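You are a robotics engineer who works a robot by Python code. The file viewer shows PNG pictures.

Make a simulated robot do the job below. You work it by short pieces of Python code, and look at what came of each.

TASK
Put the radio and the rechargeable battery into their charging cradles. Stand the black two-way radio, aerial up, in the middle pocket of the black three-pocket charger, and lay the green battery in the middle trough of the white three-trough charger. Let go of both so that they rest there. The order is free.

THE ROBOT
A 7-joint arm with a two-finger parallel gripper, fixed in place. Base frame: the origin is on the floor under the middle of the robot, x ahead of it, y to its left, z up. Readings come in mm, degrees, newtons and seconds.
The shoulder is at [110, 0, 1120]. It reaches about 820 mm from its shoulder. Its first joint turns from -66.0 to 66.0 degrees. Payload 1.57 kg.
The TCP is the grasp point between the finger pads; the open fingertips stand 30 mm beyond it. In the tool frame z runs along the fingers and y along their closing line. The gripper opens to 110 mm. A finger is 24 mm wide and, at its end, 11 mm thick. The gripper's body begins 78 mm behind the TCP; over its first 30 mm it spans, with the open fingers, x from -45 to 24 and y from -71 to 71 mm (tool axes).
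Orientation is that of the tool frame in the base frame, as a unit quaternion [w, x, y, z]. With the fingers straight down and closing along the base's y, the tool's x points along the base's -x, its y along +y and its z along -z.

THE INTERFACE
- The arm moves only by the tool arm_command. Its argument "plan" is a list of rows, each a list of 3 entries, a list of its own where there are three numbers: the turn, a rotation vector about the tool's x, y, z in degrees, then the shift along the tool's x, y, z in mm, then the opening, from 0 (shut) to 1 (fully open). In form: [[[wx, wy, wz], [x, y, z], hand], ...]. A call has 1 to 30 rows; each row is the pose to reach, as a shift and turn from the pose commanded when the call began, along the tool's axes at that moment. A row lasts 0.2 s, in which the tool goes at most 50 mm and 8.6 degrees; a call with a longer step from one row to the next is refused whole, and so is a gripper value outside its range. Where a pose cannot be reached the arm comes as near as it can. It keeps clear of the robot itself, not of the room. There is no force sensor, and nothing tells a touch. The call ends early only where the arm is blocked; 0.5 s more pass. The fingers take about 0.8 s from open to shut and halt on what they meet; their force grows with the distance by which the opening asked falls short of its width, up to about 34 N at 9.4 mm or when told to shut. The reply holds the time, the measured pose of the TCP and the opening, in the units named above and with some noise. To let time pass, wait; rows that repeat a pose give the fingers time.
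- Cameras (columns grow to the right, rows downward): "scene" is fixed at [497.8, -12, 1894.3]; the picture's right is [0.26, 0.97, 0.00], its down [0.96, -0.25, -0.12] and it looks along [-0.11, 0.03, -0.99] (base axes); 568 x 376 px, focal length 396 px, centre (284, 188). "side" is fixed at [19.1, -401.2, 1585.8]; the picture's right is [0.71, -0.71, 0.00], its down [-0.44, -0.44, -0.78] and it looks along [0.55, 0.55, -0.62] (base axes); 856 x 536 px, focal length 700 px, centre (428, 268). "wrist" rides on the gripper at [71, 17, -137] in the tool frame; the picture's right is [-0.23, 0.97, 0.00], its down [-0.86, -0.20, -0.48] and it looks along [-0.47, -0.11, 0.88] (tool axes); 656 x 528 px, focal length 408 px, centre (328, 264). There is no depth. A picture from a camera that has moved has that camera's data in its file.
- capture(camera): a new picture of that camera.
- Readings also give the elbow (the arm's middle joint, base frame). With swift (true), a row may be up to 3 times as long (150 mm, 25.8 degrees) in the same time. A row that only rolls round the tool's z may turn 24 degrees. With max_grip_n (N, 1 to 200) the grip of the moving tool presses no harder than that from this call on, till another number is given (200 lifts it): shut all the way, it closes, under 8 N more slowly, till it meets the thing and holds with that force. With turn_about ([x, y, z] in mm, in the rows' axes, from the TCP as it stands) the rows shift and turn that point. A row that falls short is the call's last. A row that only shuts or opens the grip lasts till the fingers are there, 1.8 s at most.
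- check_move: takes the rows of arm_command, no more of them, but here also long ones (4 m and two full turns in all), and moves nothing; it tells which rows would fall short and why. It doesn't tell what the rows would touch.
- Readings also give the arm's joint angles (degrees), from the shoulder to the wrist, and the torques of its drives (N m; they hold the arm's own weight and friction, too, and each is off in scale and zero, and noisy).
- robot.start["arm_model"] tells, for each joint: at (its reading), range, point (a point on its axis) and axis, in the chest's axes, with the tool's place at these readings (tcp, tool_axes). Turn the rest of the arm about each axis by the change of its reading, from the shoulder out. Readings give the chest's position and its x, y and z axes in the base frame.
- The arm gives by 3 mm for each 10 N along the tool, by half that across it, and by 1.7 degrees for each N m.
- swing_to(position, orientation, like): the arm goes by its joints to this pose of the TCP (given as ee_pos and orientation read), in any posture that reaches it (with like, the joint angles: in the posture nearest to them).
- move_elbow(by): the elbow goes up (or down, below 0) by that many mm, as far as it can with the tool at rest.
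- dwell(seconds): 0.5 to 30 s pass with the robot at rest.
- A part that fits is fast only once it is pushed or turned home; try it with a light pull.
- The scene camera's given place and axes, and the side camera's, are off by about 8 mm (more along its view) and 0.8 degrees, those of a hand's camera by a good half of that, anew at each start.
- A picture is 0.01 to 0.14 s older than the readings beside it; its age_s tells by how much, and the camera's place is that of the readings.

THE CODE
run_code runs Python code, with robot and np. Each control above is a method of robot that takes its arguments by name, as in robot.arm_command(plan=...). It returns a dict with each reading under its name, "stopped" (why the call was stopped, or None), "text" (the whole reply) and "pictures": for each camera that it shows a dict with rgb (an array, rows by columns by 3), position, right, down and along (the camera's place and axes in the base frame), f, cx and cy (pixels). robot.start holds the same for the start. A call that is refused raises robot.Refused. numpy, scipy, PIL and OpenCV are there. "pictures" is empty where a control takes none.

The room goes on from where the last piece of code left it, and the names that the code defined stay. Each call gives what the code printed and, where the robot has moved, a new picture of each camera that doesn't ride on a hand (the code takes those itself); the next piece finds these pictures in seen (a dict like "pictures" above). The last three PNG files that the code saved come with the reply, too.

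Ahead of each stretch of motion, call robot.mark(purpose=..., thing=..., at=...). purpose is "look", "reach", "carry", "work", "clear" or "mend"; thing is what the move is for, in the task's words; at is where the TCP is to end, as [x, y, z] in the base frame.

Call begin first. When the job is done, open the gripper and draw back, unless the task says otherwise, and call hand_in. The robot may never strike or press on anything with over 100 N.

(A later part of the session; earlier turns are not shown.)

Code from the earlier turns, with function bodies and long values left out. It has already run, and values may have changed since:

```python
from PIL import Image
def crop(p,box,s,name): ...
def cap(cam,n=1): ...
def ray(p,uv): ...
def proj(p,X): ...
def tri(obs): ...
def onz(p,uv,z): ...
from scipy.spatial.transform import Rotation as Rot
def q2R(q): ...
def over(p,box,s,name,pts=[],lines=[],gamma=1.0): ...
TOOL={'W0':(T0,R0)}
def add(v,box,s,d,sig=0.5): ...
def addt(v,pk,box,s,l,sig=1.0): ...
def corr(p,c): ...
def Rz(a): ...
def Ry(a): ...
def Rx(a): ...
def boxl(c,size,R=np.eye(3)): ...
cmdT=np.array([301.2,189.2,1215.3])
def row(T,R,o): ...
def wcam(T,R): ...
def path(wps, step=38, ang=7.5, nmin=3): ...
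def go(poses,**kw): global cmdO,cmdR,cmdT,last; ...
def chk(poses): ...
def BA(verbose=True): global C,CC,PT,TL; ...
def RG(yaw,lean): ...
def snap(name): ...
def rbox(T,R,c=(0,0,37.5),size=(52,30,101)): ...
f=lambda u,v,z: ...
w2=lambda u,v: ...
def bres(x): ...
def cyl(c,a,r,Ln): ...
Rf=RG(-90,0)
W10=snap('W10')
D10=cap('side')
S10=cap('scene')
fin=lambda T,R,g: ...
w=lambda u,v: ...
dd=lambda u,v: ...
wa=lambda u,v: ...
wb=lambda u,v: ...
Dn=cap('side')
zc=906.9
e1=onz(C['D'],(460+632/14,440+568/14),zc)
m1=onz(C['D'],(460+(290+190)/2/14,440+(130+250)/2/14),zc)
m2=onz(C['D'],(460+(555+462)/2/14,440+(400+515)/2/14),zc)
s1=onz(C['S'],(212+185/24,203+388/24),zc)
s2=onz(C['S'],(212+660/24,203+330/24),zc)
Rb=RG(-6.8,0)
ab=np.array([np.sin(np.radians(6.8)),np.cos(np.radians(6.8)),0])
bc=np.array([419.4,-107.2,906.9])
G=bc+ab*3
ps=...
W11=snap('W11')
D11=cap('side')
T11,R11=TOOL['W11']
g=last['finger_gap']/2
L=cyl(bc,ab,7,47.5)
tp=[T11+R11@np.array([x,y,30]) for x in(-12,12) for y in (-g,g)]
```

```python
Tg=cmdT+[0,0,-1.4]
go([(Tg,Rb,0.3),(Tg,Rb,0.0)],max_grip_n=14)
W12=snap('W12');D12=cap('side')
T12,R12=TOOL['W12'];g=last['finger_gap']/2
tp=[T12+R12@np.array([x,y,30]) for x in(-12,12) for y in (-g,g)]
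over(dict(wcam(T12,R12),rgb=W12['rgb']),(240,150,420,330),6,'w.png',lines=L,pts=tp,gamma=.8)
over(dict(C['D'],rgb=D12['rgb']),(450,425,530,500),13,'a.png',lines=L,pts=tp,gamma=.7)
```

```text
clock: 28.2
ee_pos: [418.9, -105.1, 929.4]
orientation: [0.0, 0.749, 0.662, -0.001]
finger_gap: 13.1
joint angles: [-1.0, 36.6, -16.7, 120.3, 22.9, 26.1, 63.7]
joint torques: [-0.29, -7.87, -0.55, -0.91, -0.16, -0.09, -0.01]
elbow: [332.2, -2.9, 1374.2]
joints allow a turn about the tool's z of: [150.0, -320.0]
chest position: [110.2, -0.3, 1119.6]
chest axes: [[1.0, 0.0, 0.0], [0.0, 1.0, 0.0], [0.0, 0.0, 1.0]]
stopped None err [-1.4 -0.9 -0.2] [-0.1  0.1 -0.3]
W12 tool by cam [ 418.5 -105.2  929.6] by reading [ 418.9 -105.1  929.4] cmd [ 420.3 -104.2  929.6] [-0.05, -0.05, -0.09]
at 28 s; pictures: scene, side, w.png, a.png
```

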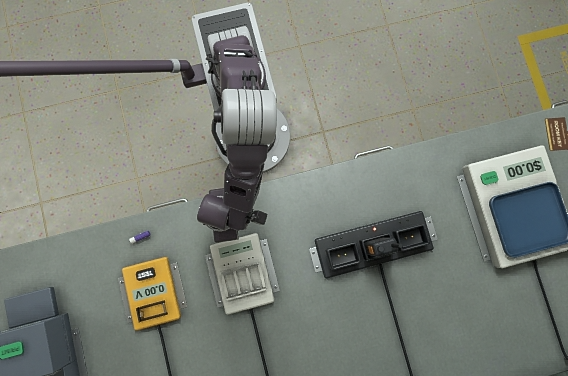

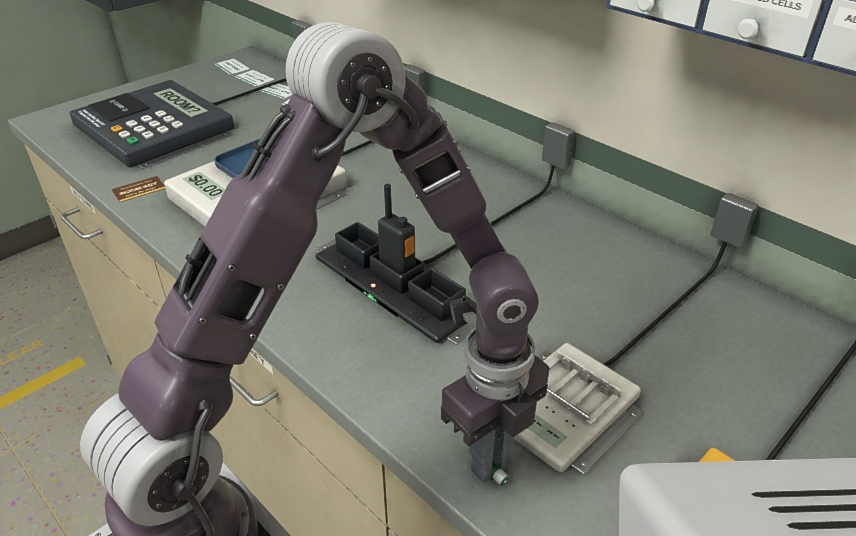

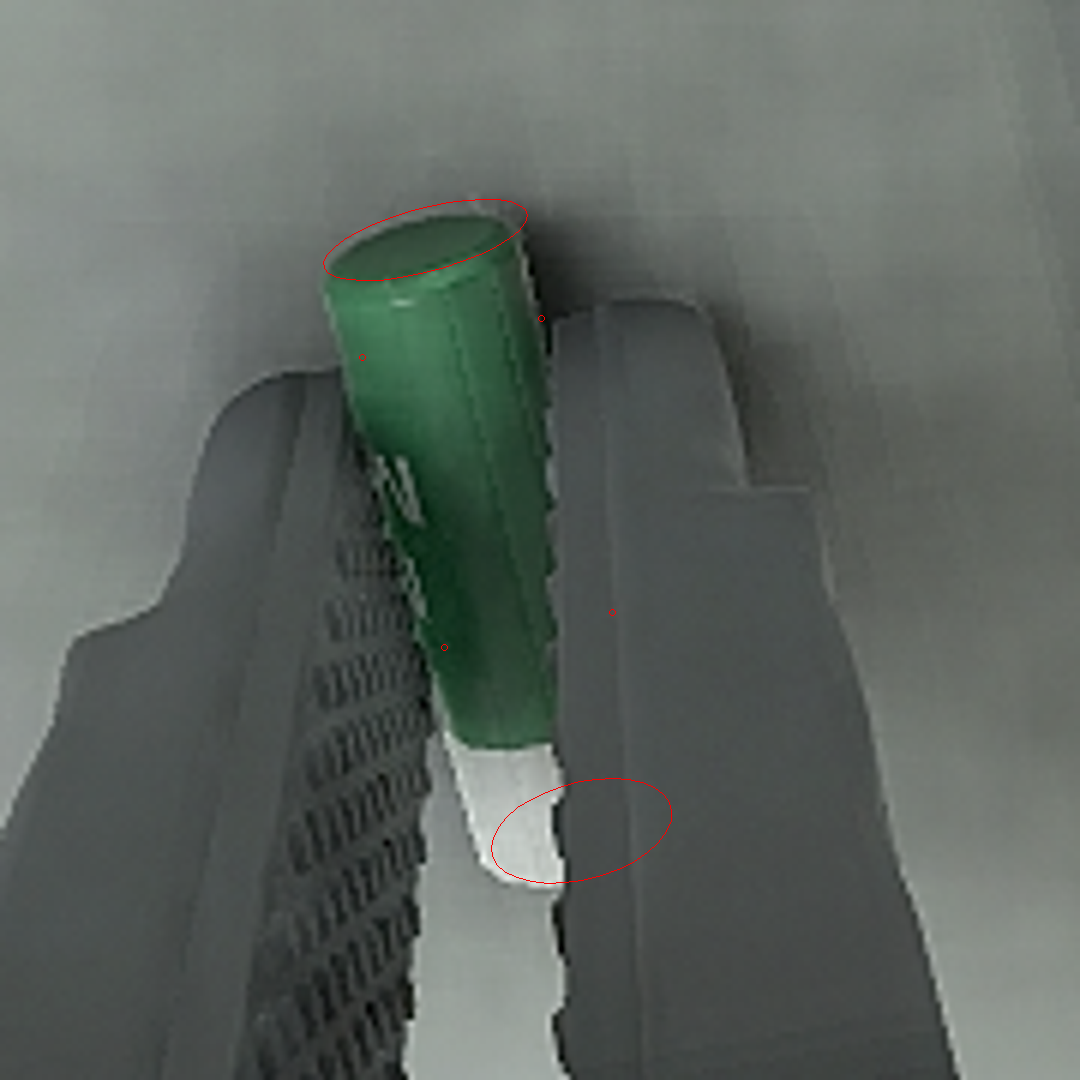

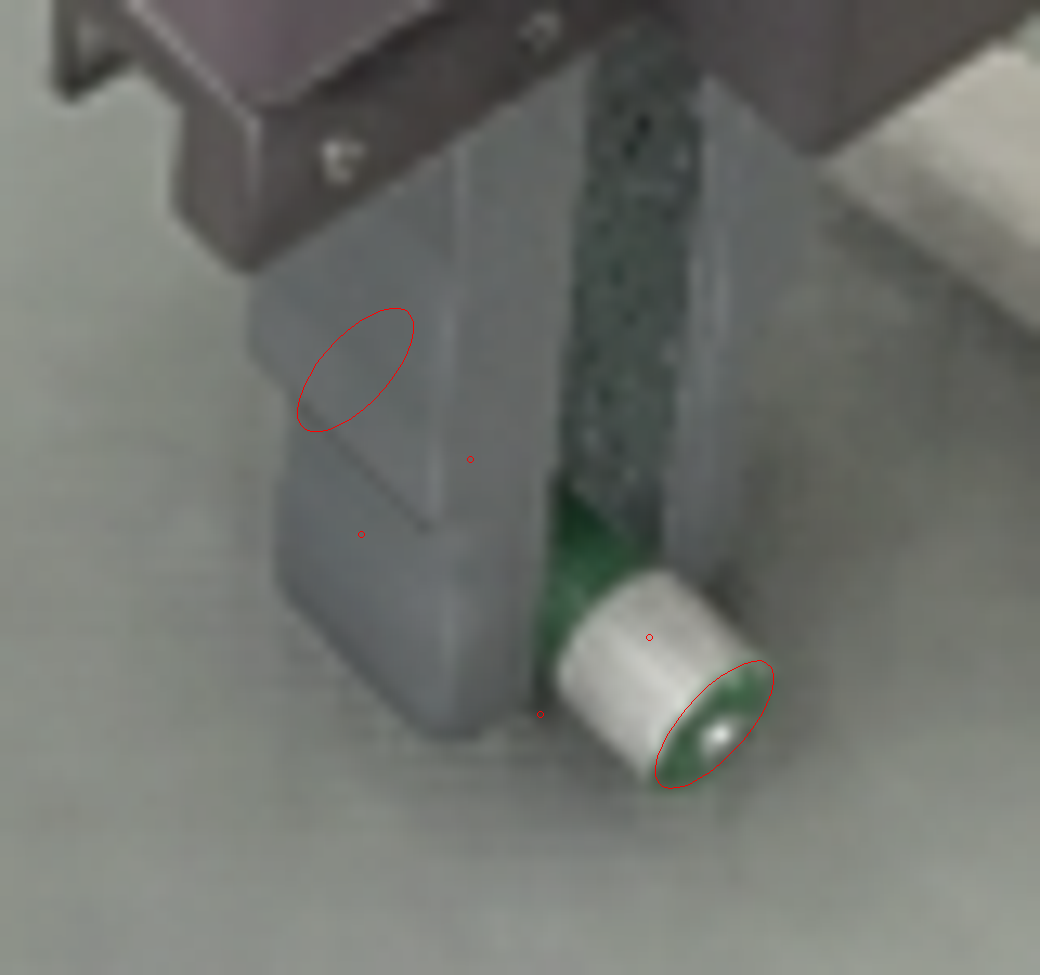

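```python
robot.mark(purpose='carry',thing='green battery',at=[575,-109,953])
T=cmdT.copy()
go([(T+[0,0,4],Rb,0),(T+[0.5,0,11],Rb,0),(T+[1,0,15],Rb,0)])
W13=snap('W13');D13=cap('side')
a=np.hstack([W12['rgb'][170:310,270:370],W13['rgb'][170:310,270:370]])
Image.fromarray((255*(a/255)**.8).astype(np.uint8)).resize((1400,980),Image.BICUBIC).save('w.png')
over(dict(C['D'],rgb=D13['rgb']),(450,425,530,500),10,'a.png',gamma=.7)
```

```text
clock: 29.4
ee_pos: [421.7, -103.9, 947.3]
orientation: [0.0, 0.749, 0.662, -0.001]
finger_gap: 13.1
joint angles: [-2.5, 34.4, -18.4, 119.5, 21.5, 29.3, 65.1]
joint torques: [-0.2, -9.09, -0.72, -1.25, -0.15, -0.1, -0.03]
elbow: [321.8, 1.7, 1382.2]
joints allow a turn about the tool's z of: [150.0, -320.0]
chest position: [110.2, -0.3, 1119.6]
chest axes: [[1.0, 0.0, 0.0], [0.0, 1.0, 0.0], [0.0, 0.0, 1.0]]
stopped None err [0.4 0.3 2.7] [-0.1  0.1 -0.3]
W13 tool by cam [ 421.8 -104.8  947.2] by reading [ 421.7 -103.9  947.3] cmd [ 421.3 -104.2  944.6] [-0.09, 0.1, -0.11]
at 29 s; pictures: scene, side, w.png, a.png
```

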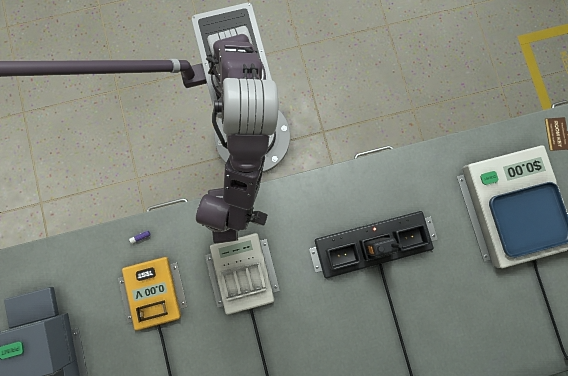

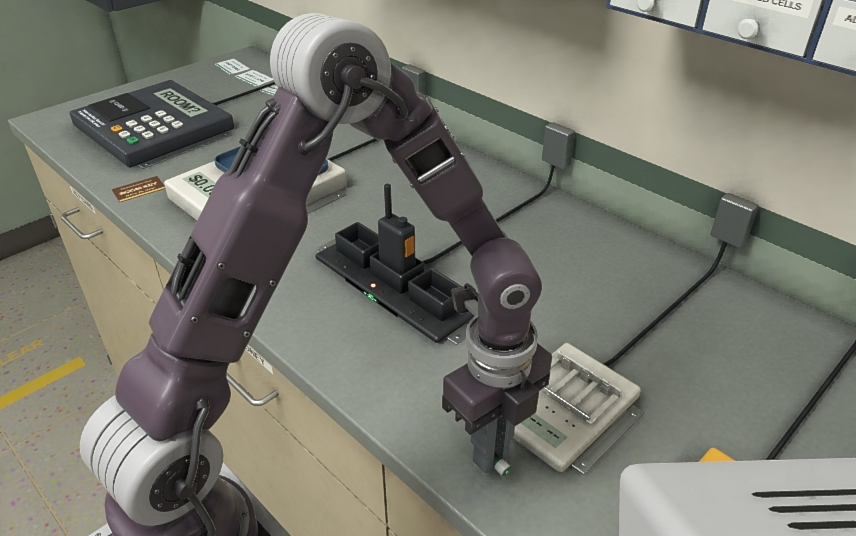

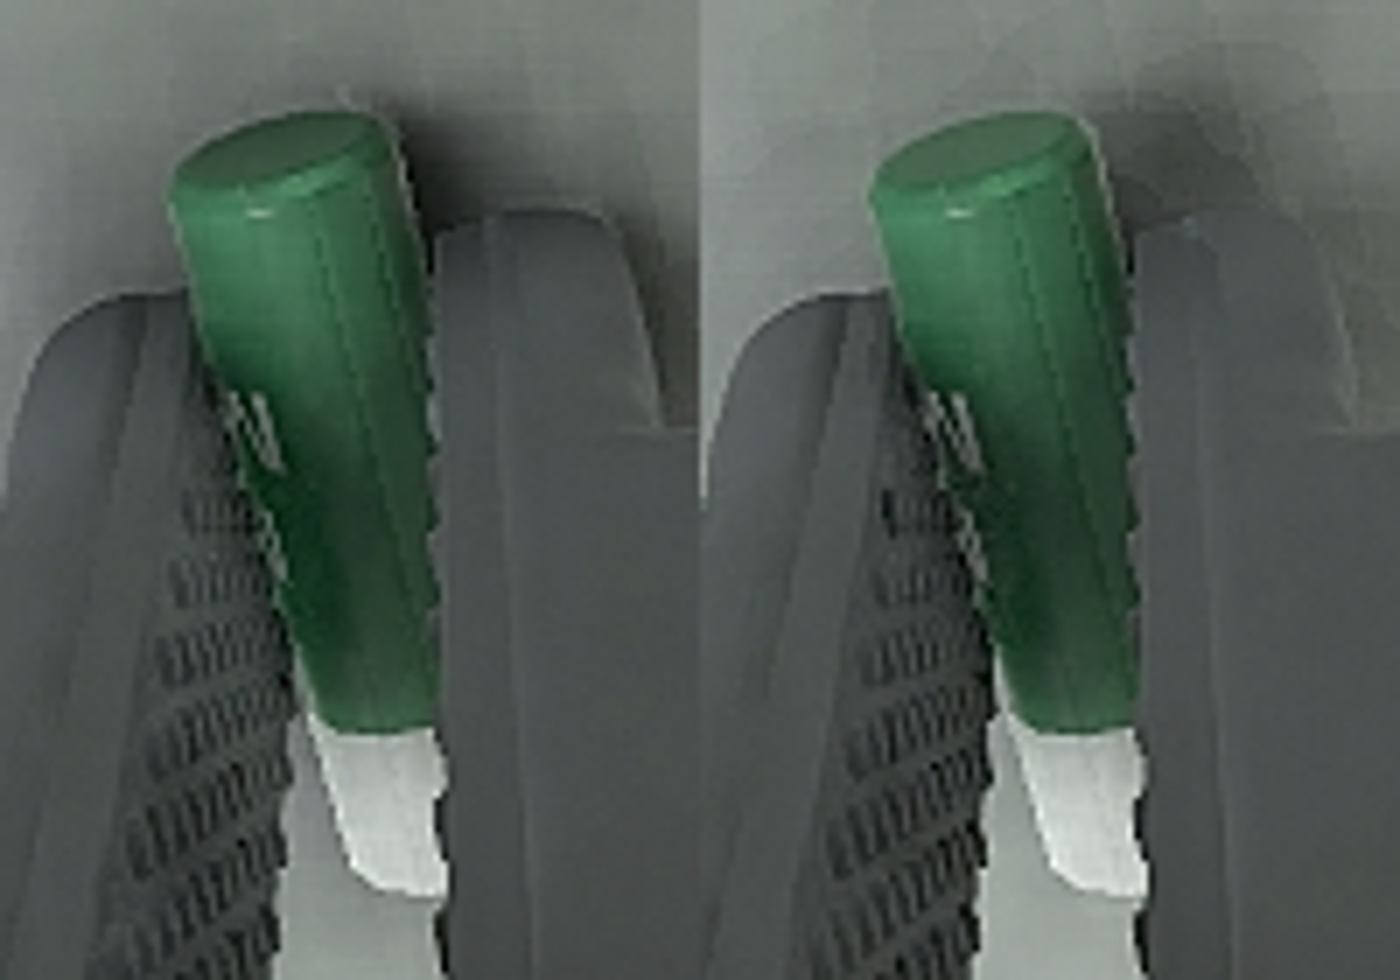

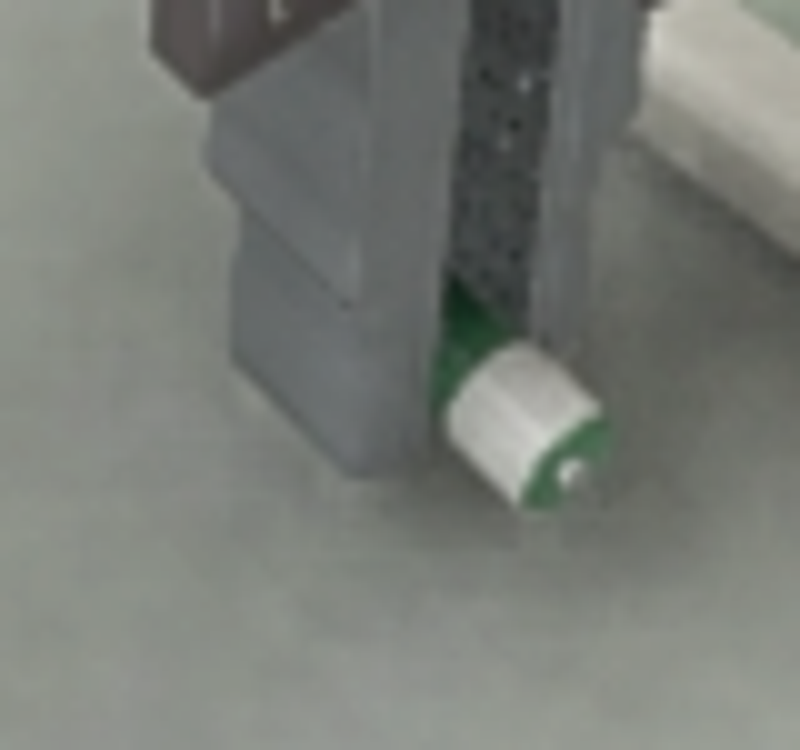

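```python
ps=path([((430,-105,966),RG(-13,0),0),((466,-107,981),RG(-34,0),0),((535,-109,984),RG(-72,0),0),((570,-109.6,977),RG(-88,0),0),((576,-109.8,969),Rf,0)],step=24,ang=7.5)
ps.append(((576.3,-109.8,967.5),Rf,0))
chk(ps)
go(ps)
W14=snap('W14');D14=cap('side')
over(W14,(200,100,480,320),5,'w.png',gamma=1)
over(D14,(525,340,625,425),12,'a.png',gamma=1)
```

```text
14 every row is in reach
clock: 32.5
ee_pos: [576.0, -109.3, 967.5]
orientation: [0.0, 1.0, -0.001, -0.003]
finger_gap: 13.0
joint angles: [-10.0, 55.6, -38.3, 72.1, 34.7, 63.9, 149.0]
joint torques: [-0.64, -12.65, -1.79, -2.23, -0.34, -0.1, -0.05]
elbow: [398.6, 33.3, 1292.1]
joints allow a turn about the tool's z of: [30.0, -360.0]
chest position: [110.2, -0.3, 1119.6]
chest axes: [[1.0, 0.0, 0.0], [0.0, 1.0, 0.0], [0.0, 0.0, 1.0]]
stopped None err [-0.3  0.5  0. ] [-0.   0.3 -0.1]
W14 tool by cam [ 576.4 -109.6  969.1] by reading [ 576.  -109.3  967.5] cmd [ 576.3 -109.8  967.5] [0.07, 0.3, 0.04]
at 33 s; pictures: scene, side, w.png, a.png
```

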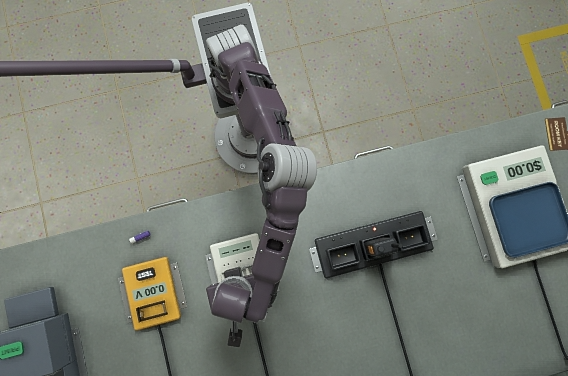

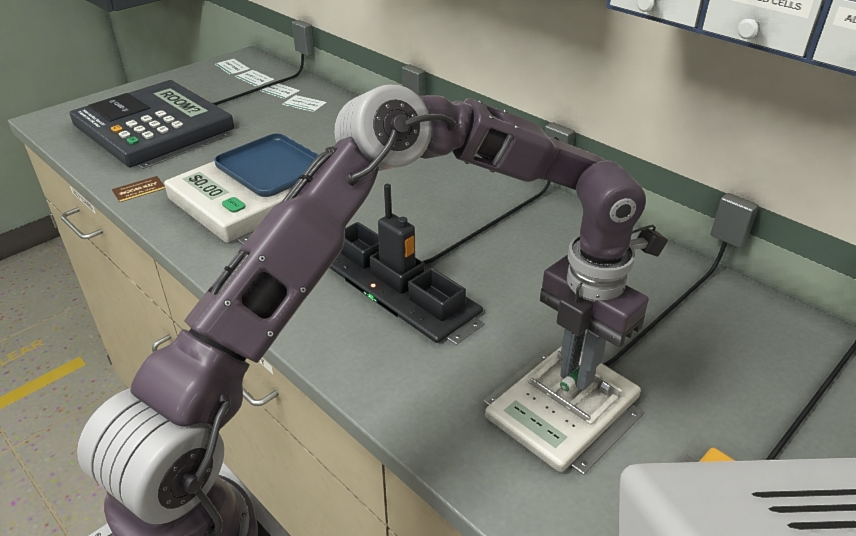

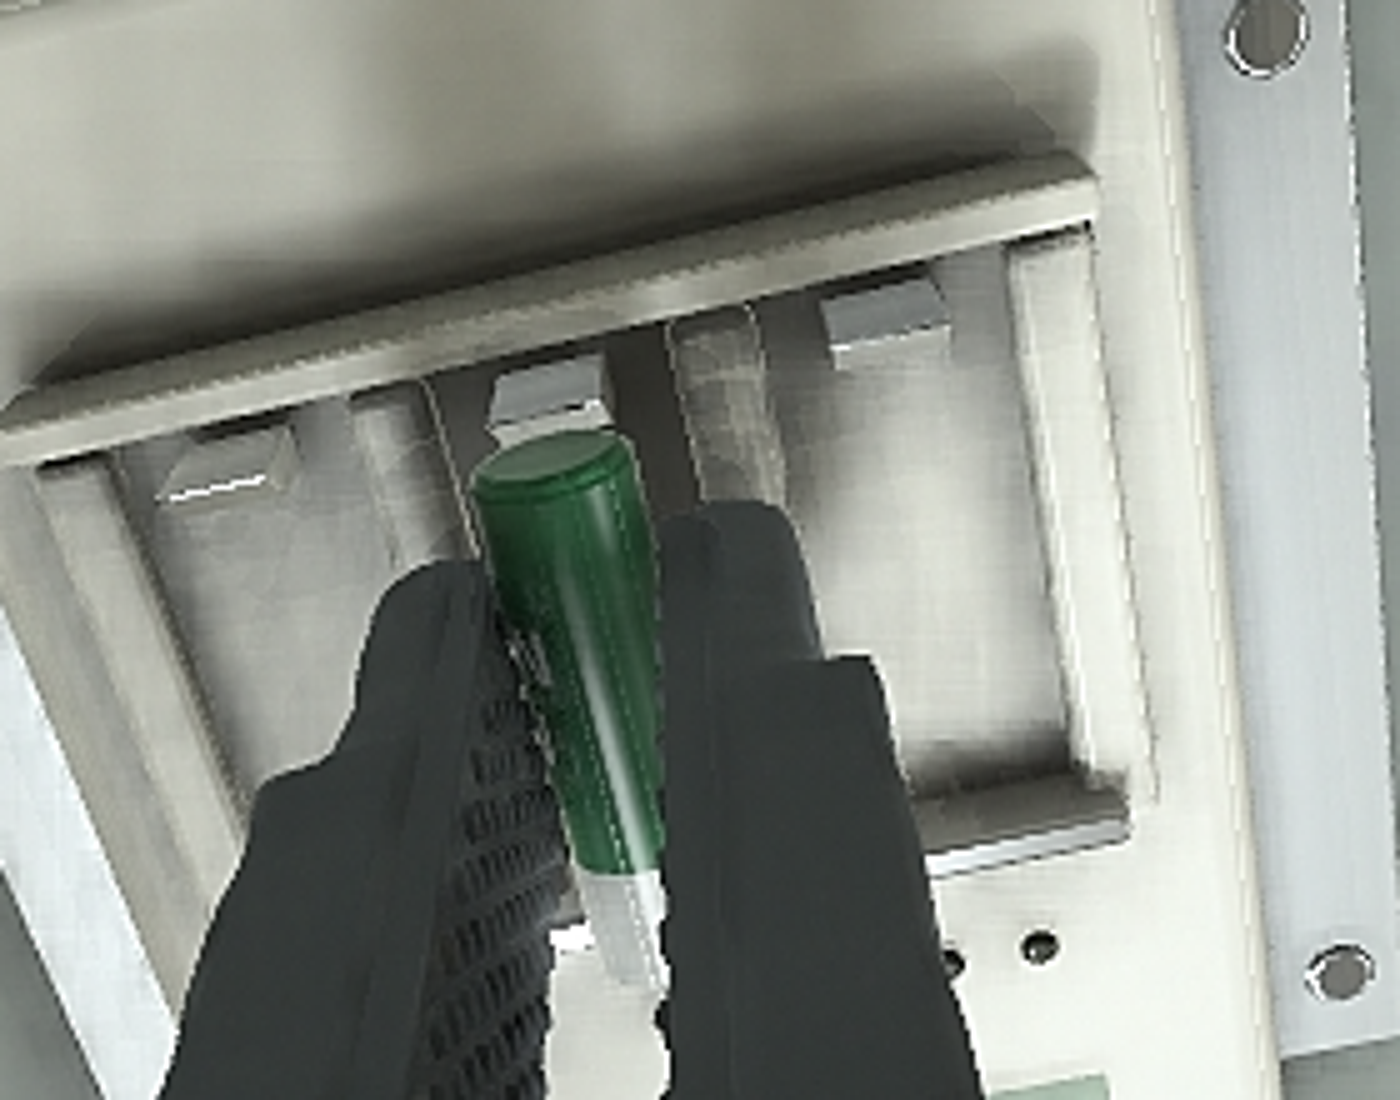

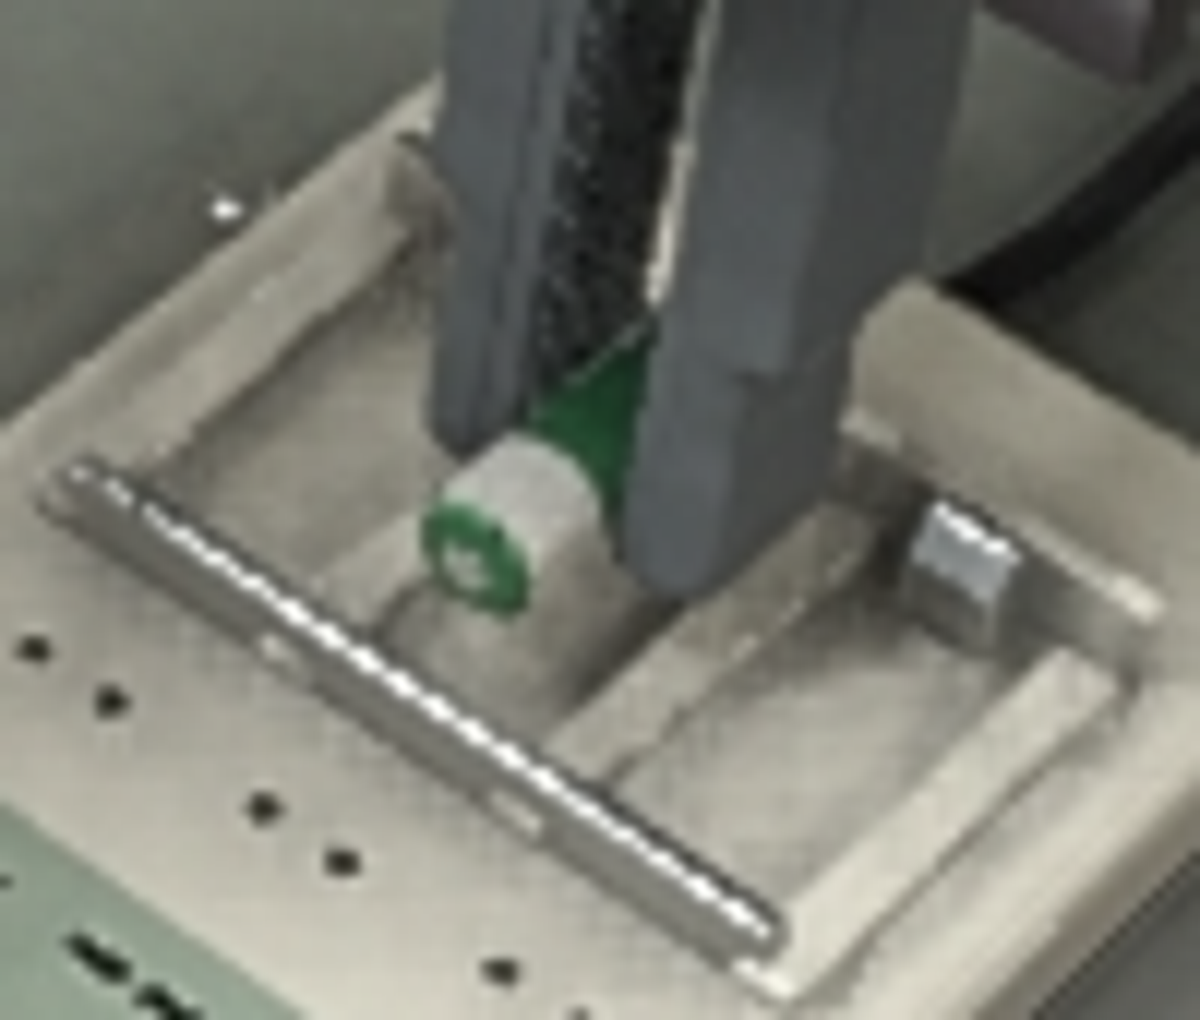

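```python
add('W14',(200,100),5,{'ws2':(1267,36),'ws1':(1340,971),'led1':(1039,946)},.35)
add('W14',(200,100),5,{'spA':(487,428),'spB':(607,403)},.5)
add('W10',(260,130),9,{'spA':(356,345),'spB':(570,298)},.5)
add('W7',(456,30),6,{'spA':(1036,690),'spB':(1032,802)},.7)
over(W14,(120,140,220,400),4,'b.png')
BA(('led','ws','sp'))
T14,R14=TL['W14'];print(T14,np.degrees(Rot.from_matrix(R14@Rf.T).as_rotvec()))
c=C['W14']
zc=T14[2]-22.6
fe=onz(c,(200+550/5,100+462/5),zc);print('flat end centre',fe)
print('flat end bottom edge',onz(c,(200+548/5,100+437/5),zc-6.3))
print('+ face (side cam)',onz(C['D'],(525+476/12,340+556/12),zc),'nub',onz(C['D'],(525+463/12,340+566/12),zc))
o,d=ray(C['D'],(525+476/12,340+556/12));print('on y=fe',o+d*(fe[1]-o[1])/d[1])
o,d=ray(C['D'],(525+463/12,340+566/12));print('nub on y=fe',o+d*(fe[1]-o[1])/d[1])
print('+ end top rim',onz(c,(200+640/5,100+988/5),zc+7))
print('bar inner top',onz(c,(200+1020/5,100+838/5),929.7),onz(c,(200+565/5,100+928/5),929.7))
L=cyl(fe-[23.75,0,0],[1,0,0],7,47.5)
over(dict(c,rgb=W14['rgb']),(270,160,370,320),7,'a.png',lines=L,gamma=.8)
over(dict(C['D'],rgb=D14['rgb']),(545,355,605,405),14,'c.png',lines=L,gamma=.8)
```

```text
cost 39.557508565306996 n 194
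[[ 6.36 -5.4  11.55  0.2   0.87 -0.27]
 [ 0.09  2.39 -3.27  0.41  0.15 -0.22]
 [ 3.13 -0.4   1.79 -0.03 -0.   -0.13]]
[[2.27 2.42 2.13 0.14 0.14 0.15]
 [2.57 2.39 1.97 0.15 0.16 0.12]
 [0.6  0.62 0.71 0.14 0.12 0.14]]
[[-0.38 -0.26  0.3  -0.04 -0.02  0.02]
 [-0.26 -0.06  0.11 -0.02  0.04 -0.04]
 [-0.32 -0.19 -0.15  0.06  0.03 -0.  ]
 [ 0.   -0.   -0.    0.   -0.   -0.  ]
 [-0.    0.    0.   -0.    0.   -0.  ]
 [ 1.03 -0.25  0.02 -0.01 -0.03 -0.  ]
 [ 0.    0.    0.    0.    0.   -0.  ]
 [ 0.3   0.18  0.11  0.04  0.    0.09]
 [ 0.    0.    0.    0.    0.    0.  ]
 [-0.   -0.   -0.   -0.   -0.   -0.  ]
 [-0.32  0.94 -0.36 -0.11 -0.   -0.  ]
 [-0.   -0.   -0.   -0.    0.    0.  ]
 [-0.   -0.    0.   -0.    0.    0.  ]
 [ 0.    0.   -0.   -0.   -0.   -0.  ]
 [ 0.25 -0.36  0.07  0.03  0.06 -0.07]]
led1 [ 525.8 -143.9  920.8] [0.6 0.6 0.9] [('W7', 0.1), ('D', 0.2), ('S', 0.1), ('W10', 0.3), ('W14', 0.2)]
led2 [ 525.8 -134.1  920.6] [0.6 0.6 0.9] [('W7', 0.2), ('D', 0.2), ('S', 0.0), ('W10', 0.1)]
led3 [ 525.8 -114.2  920.7] [0.6 0.6 1. ] [('S', 0.1), ('D', 0.3), ('W7', 0.1)]
led4 [ 525.7 -104.2  920.7] [0.6 0.6 1. ] [('S', 0.1), ('D', 0.1), ('W7', 0.0)]
led5 [525.7 -84.2 920.7] [0.6 0.6 1. ] [('W7', 0.1), ('D', 0.3), ('S', 0.1)]
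led6 [525.8 -74.2 920.6] [0.6 0.6 1. ] [('W1', 0.2), ('S', 0.0), ('D', 0.1), ('W7', 0.1)]
spA [ 597.5 -104.2  933.8] [0.6 0.6 1. ] [('W14', 0.4), ('W10', 0.7), ('W7', 0.4)]
spB [ 597.5 -114.6  934.2] [0.6 0.6 1. ] [('W14', 0.3), ('W10', 0.7), ('W7', 1.4)]
ws1 [ 502.2 -178.9  902.5] [0.7 0.7 1. ] [('S', 0.4), ('D', 1.1), ('W10', 0.1), ('W14', 0.3)]
ws2 [ 608.  -179.2  902.7] [0.7 0.7 1. ] [('S', 0.3), ('D', 0.2), ('W10', 0.2), ('W14', 0.2)]
ws3 [502.6 -39.3 902.8] [0.6 0.6 1. ] [('S', 0.3), ('D', 1.2), ('W1', 0.2), ('W7', 0.9), ('W10', 0.1)]
ws4 [608.2 -39.7 903. ] [0.6 0.6 1. ] [('S', 0.5), ('D', 1.1), ('W1', 0.2), ('W2', 0.4), ('W7', 0.9), ('W10', 0.3)]
[('W0', [0.8, -1.2]), ('W0', [1.6, 1.4]), ('W0', [-1.0, -1.3]), ('W0', [0.4, 2.5]), ('D', [0.0, -0.3]), ('D', [0.1, -0.0]), ('S', [0.9, -0.2]), ('D', [-0.6, 0.2]), ('D', [0.0, 0.3]), ('D', [-0.6, -0.2]), ('D', [0.1, 0.2])]
[ 576.4 -109.8  968.4] [ 0.1  0.4 -0. ]
flat end centre [ 597.2 -110.   945.8]
flat end bottom edge [ 597.3 -109.6  939.5]
+ face (side cam) [ 548.8 -110.4  945.8] nub [ 546.8 -110.3  945.8]
on y=fe [ 549.5 -110.   944.9]
nub on y=fe [ 547.3 -110.   945.2]
+ end top rim [ 551.1 -106.6  952.8]
bar inner top [ 544.7 -143.   929.7] [544.8 -97.4 929.7]
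at 33 s; pictures: b.png, a.png, c.png
```

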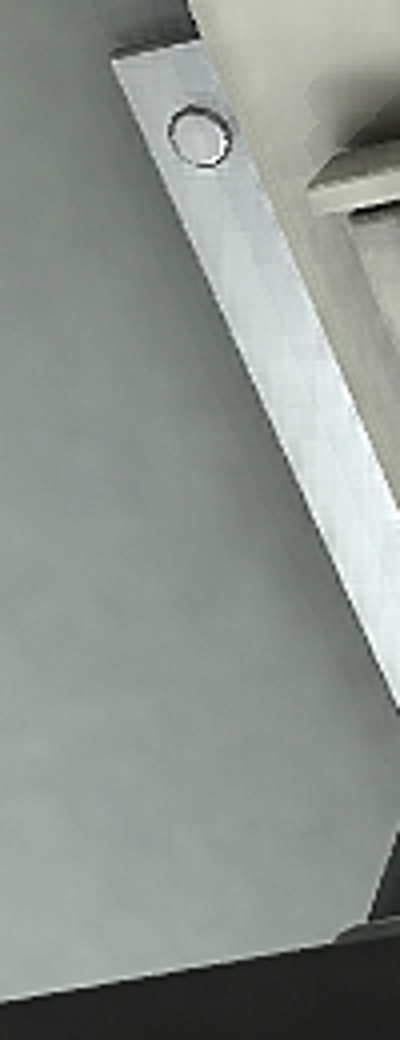

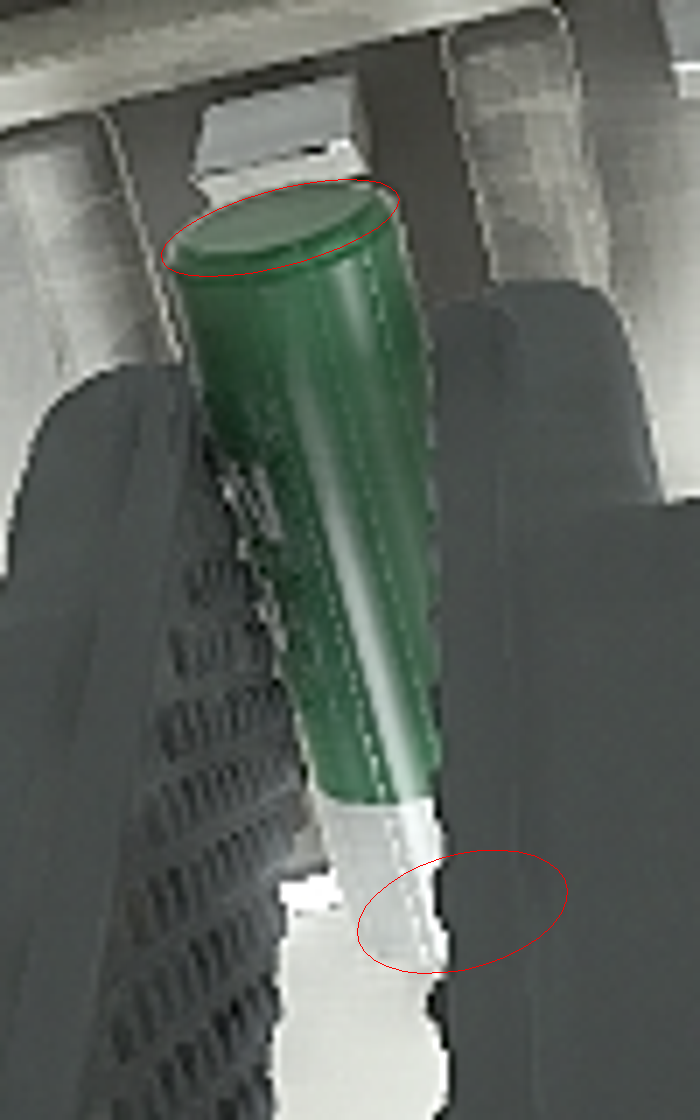

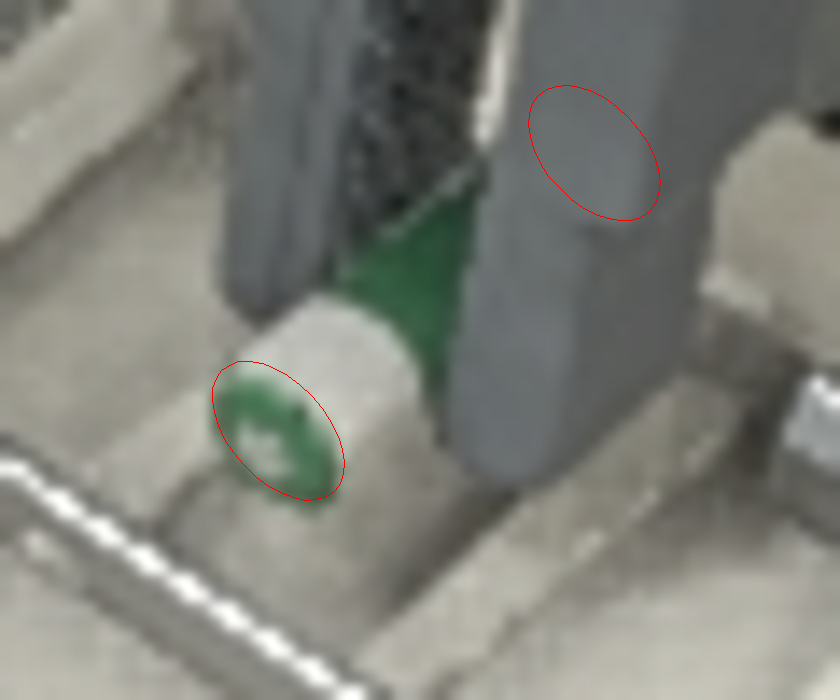

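```python
go([((575.3,-109.3,965),Rf,0),((575.0,-109.2,962),Rf,0),((575.1,-109.2,959.8),Rf,0)])
W15=snap('W15');D15=cap('side')
over(W15,(200,100,480,320),5,'w.png',gamma=1)
over(D15,(525,340,625,425),12,'a.png',gamma=1)
```

```text
clock: 33.5
ee_pos: [575.1, -110.0, 960.4]
orientation: [0.0, 1.0, -0.001, -0.003]
finger_gap: 13.0
joint angles: [-10.1, 56.1, -38.0, 73.0, 35.1, 62.7, 148.6]
joint torques: [-0.41, -11.32, -1.84, -2.33, -0.25, -0.28, -0.05]
elbow: [401.4, 35.7, 1289.7]
joints allow a turn about the tool's z of: [30.0, -360.0]
chest position: [110.2, -0.3, 1119.6]
chest axes: [[1.0, 0.0, 0.0], [0.0, 1.0, 0.0], [0.0, 0.0, 1.0]]
stopped None err [ 0.  -0.8  0.6] [-0.   0.3 -0.1]
W15 tool by cam [ 574.7 -109.7  961.3] by reading [ 575.1 -110.   960.4] cmd [ 575.1 -109.2  959.8] [0.03, 0.29, 0.1]
at 34 s; pictures: scene, side, w.png, a.png
```

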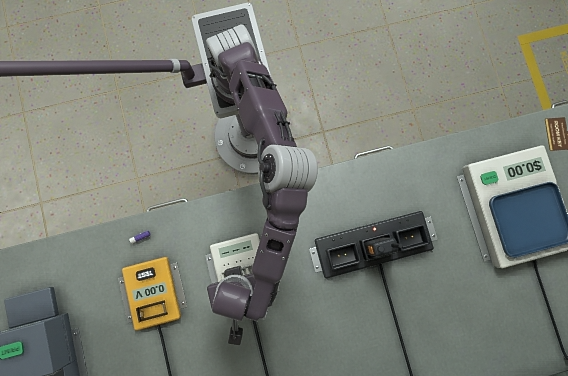

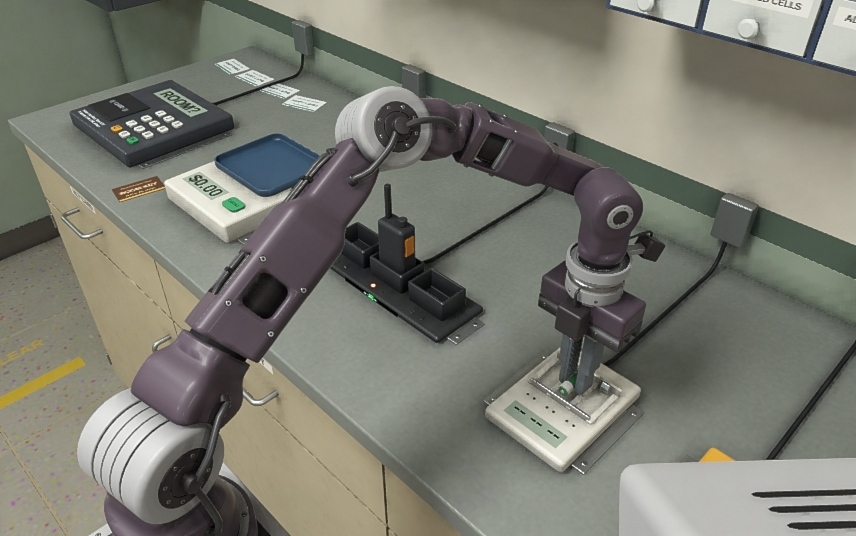

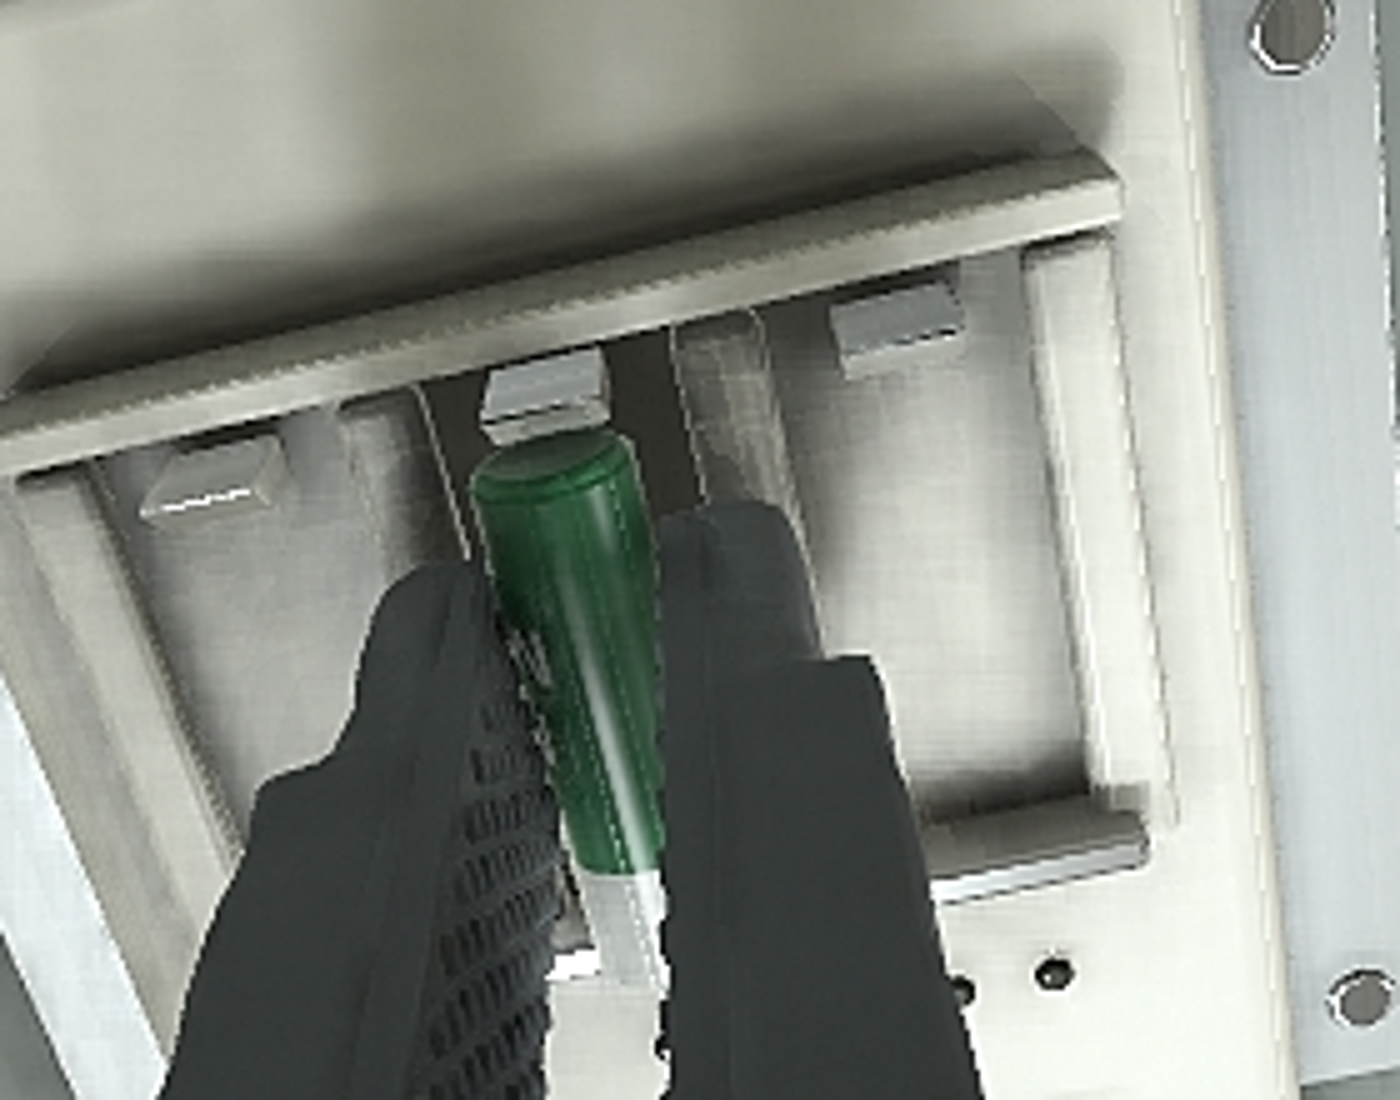

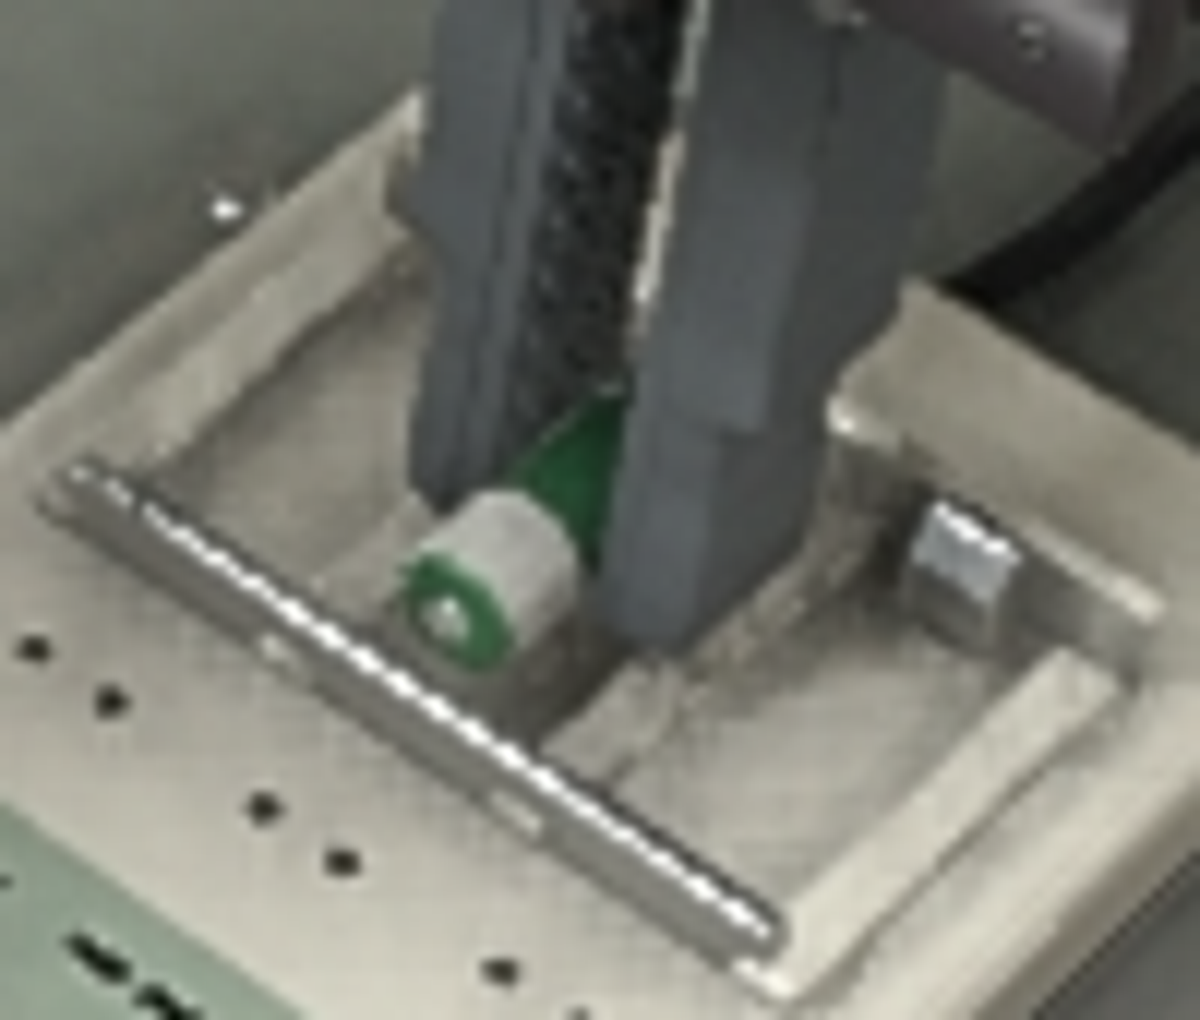

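```python
robot.mark(purpose='work',thing='green battery',at=[576,-109,953])
go([((576.0,-109.0,958),Rf,0),((576.4,-109.0,956),Rf,0),((576.4,-109.0,954),Rf,0),((576.2,-109.0,952.3),Rf,0)])
W16=snap('W16');D16=cap('side')
over(W16,(200,100,480,320),5,'w.png',gamma=1)
over(D16,(505,340,625,445),11,'a.png',gamma=1)
```

```text
clock: 34.5
ee_pos: [576.6, -109.5, 954.0]
orientation: [0.0, 1.0, 0.0, -0.002]
finger_gap: 13.0
joint angles: [-10.0, 56.7, -37.8, 72.8, 35.4, 62.1, 148.6]
joint torques: [-0.09, -8.91, -1.14, -1.02, -0.05, -0.48, -0.08]
elbow: [400.8, 35.3, 1286.3]
joints allow a turn about the tool's z of: [30.0, -360.0]
chest position: [110.0, -0.3, 1119.6]
chest axes: [[1.0, 0.0, 0.0002], [0.0, 1.0, 0.0], [-0.0002, 0.0, 1.0]]
stopped None err [ 0.4 -0.5  1.7] [-0.   0.2 -0. ]
W16 tool by cam [ 576.2 -109.   955.5] by reading [ 576.6 -109.5  954. ] cmd [ 576.2 -109.   952.3] [0.04, 0.17, 0.1]
at 35 s; pictures: scene, side, w.png, a.png
```

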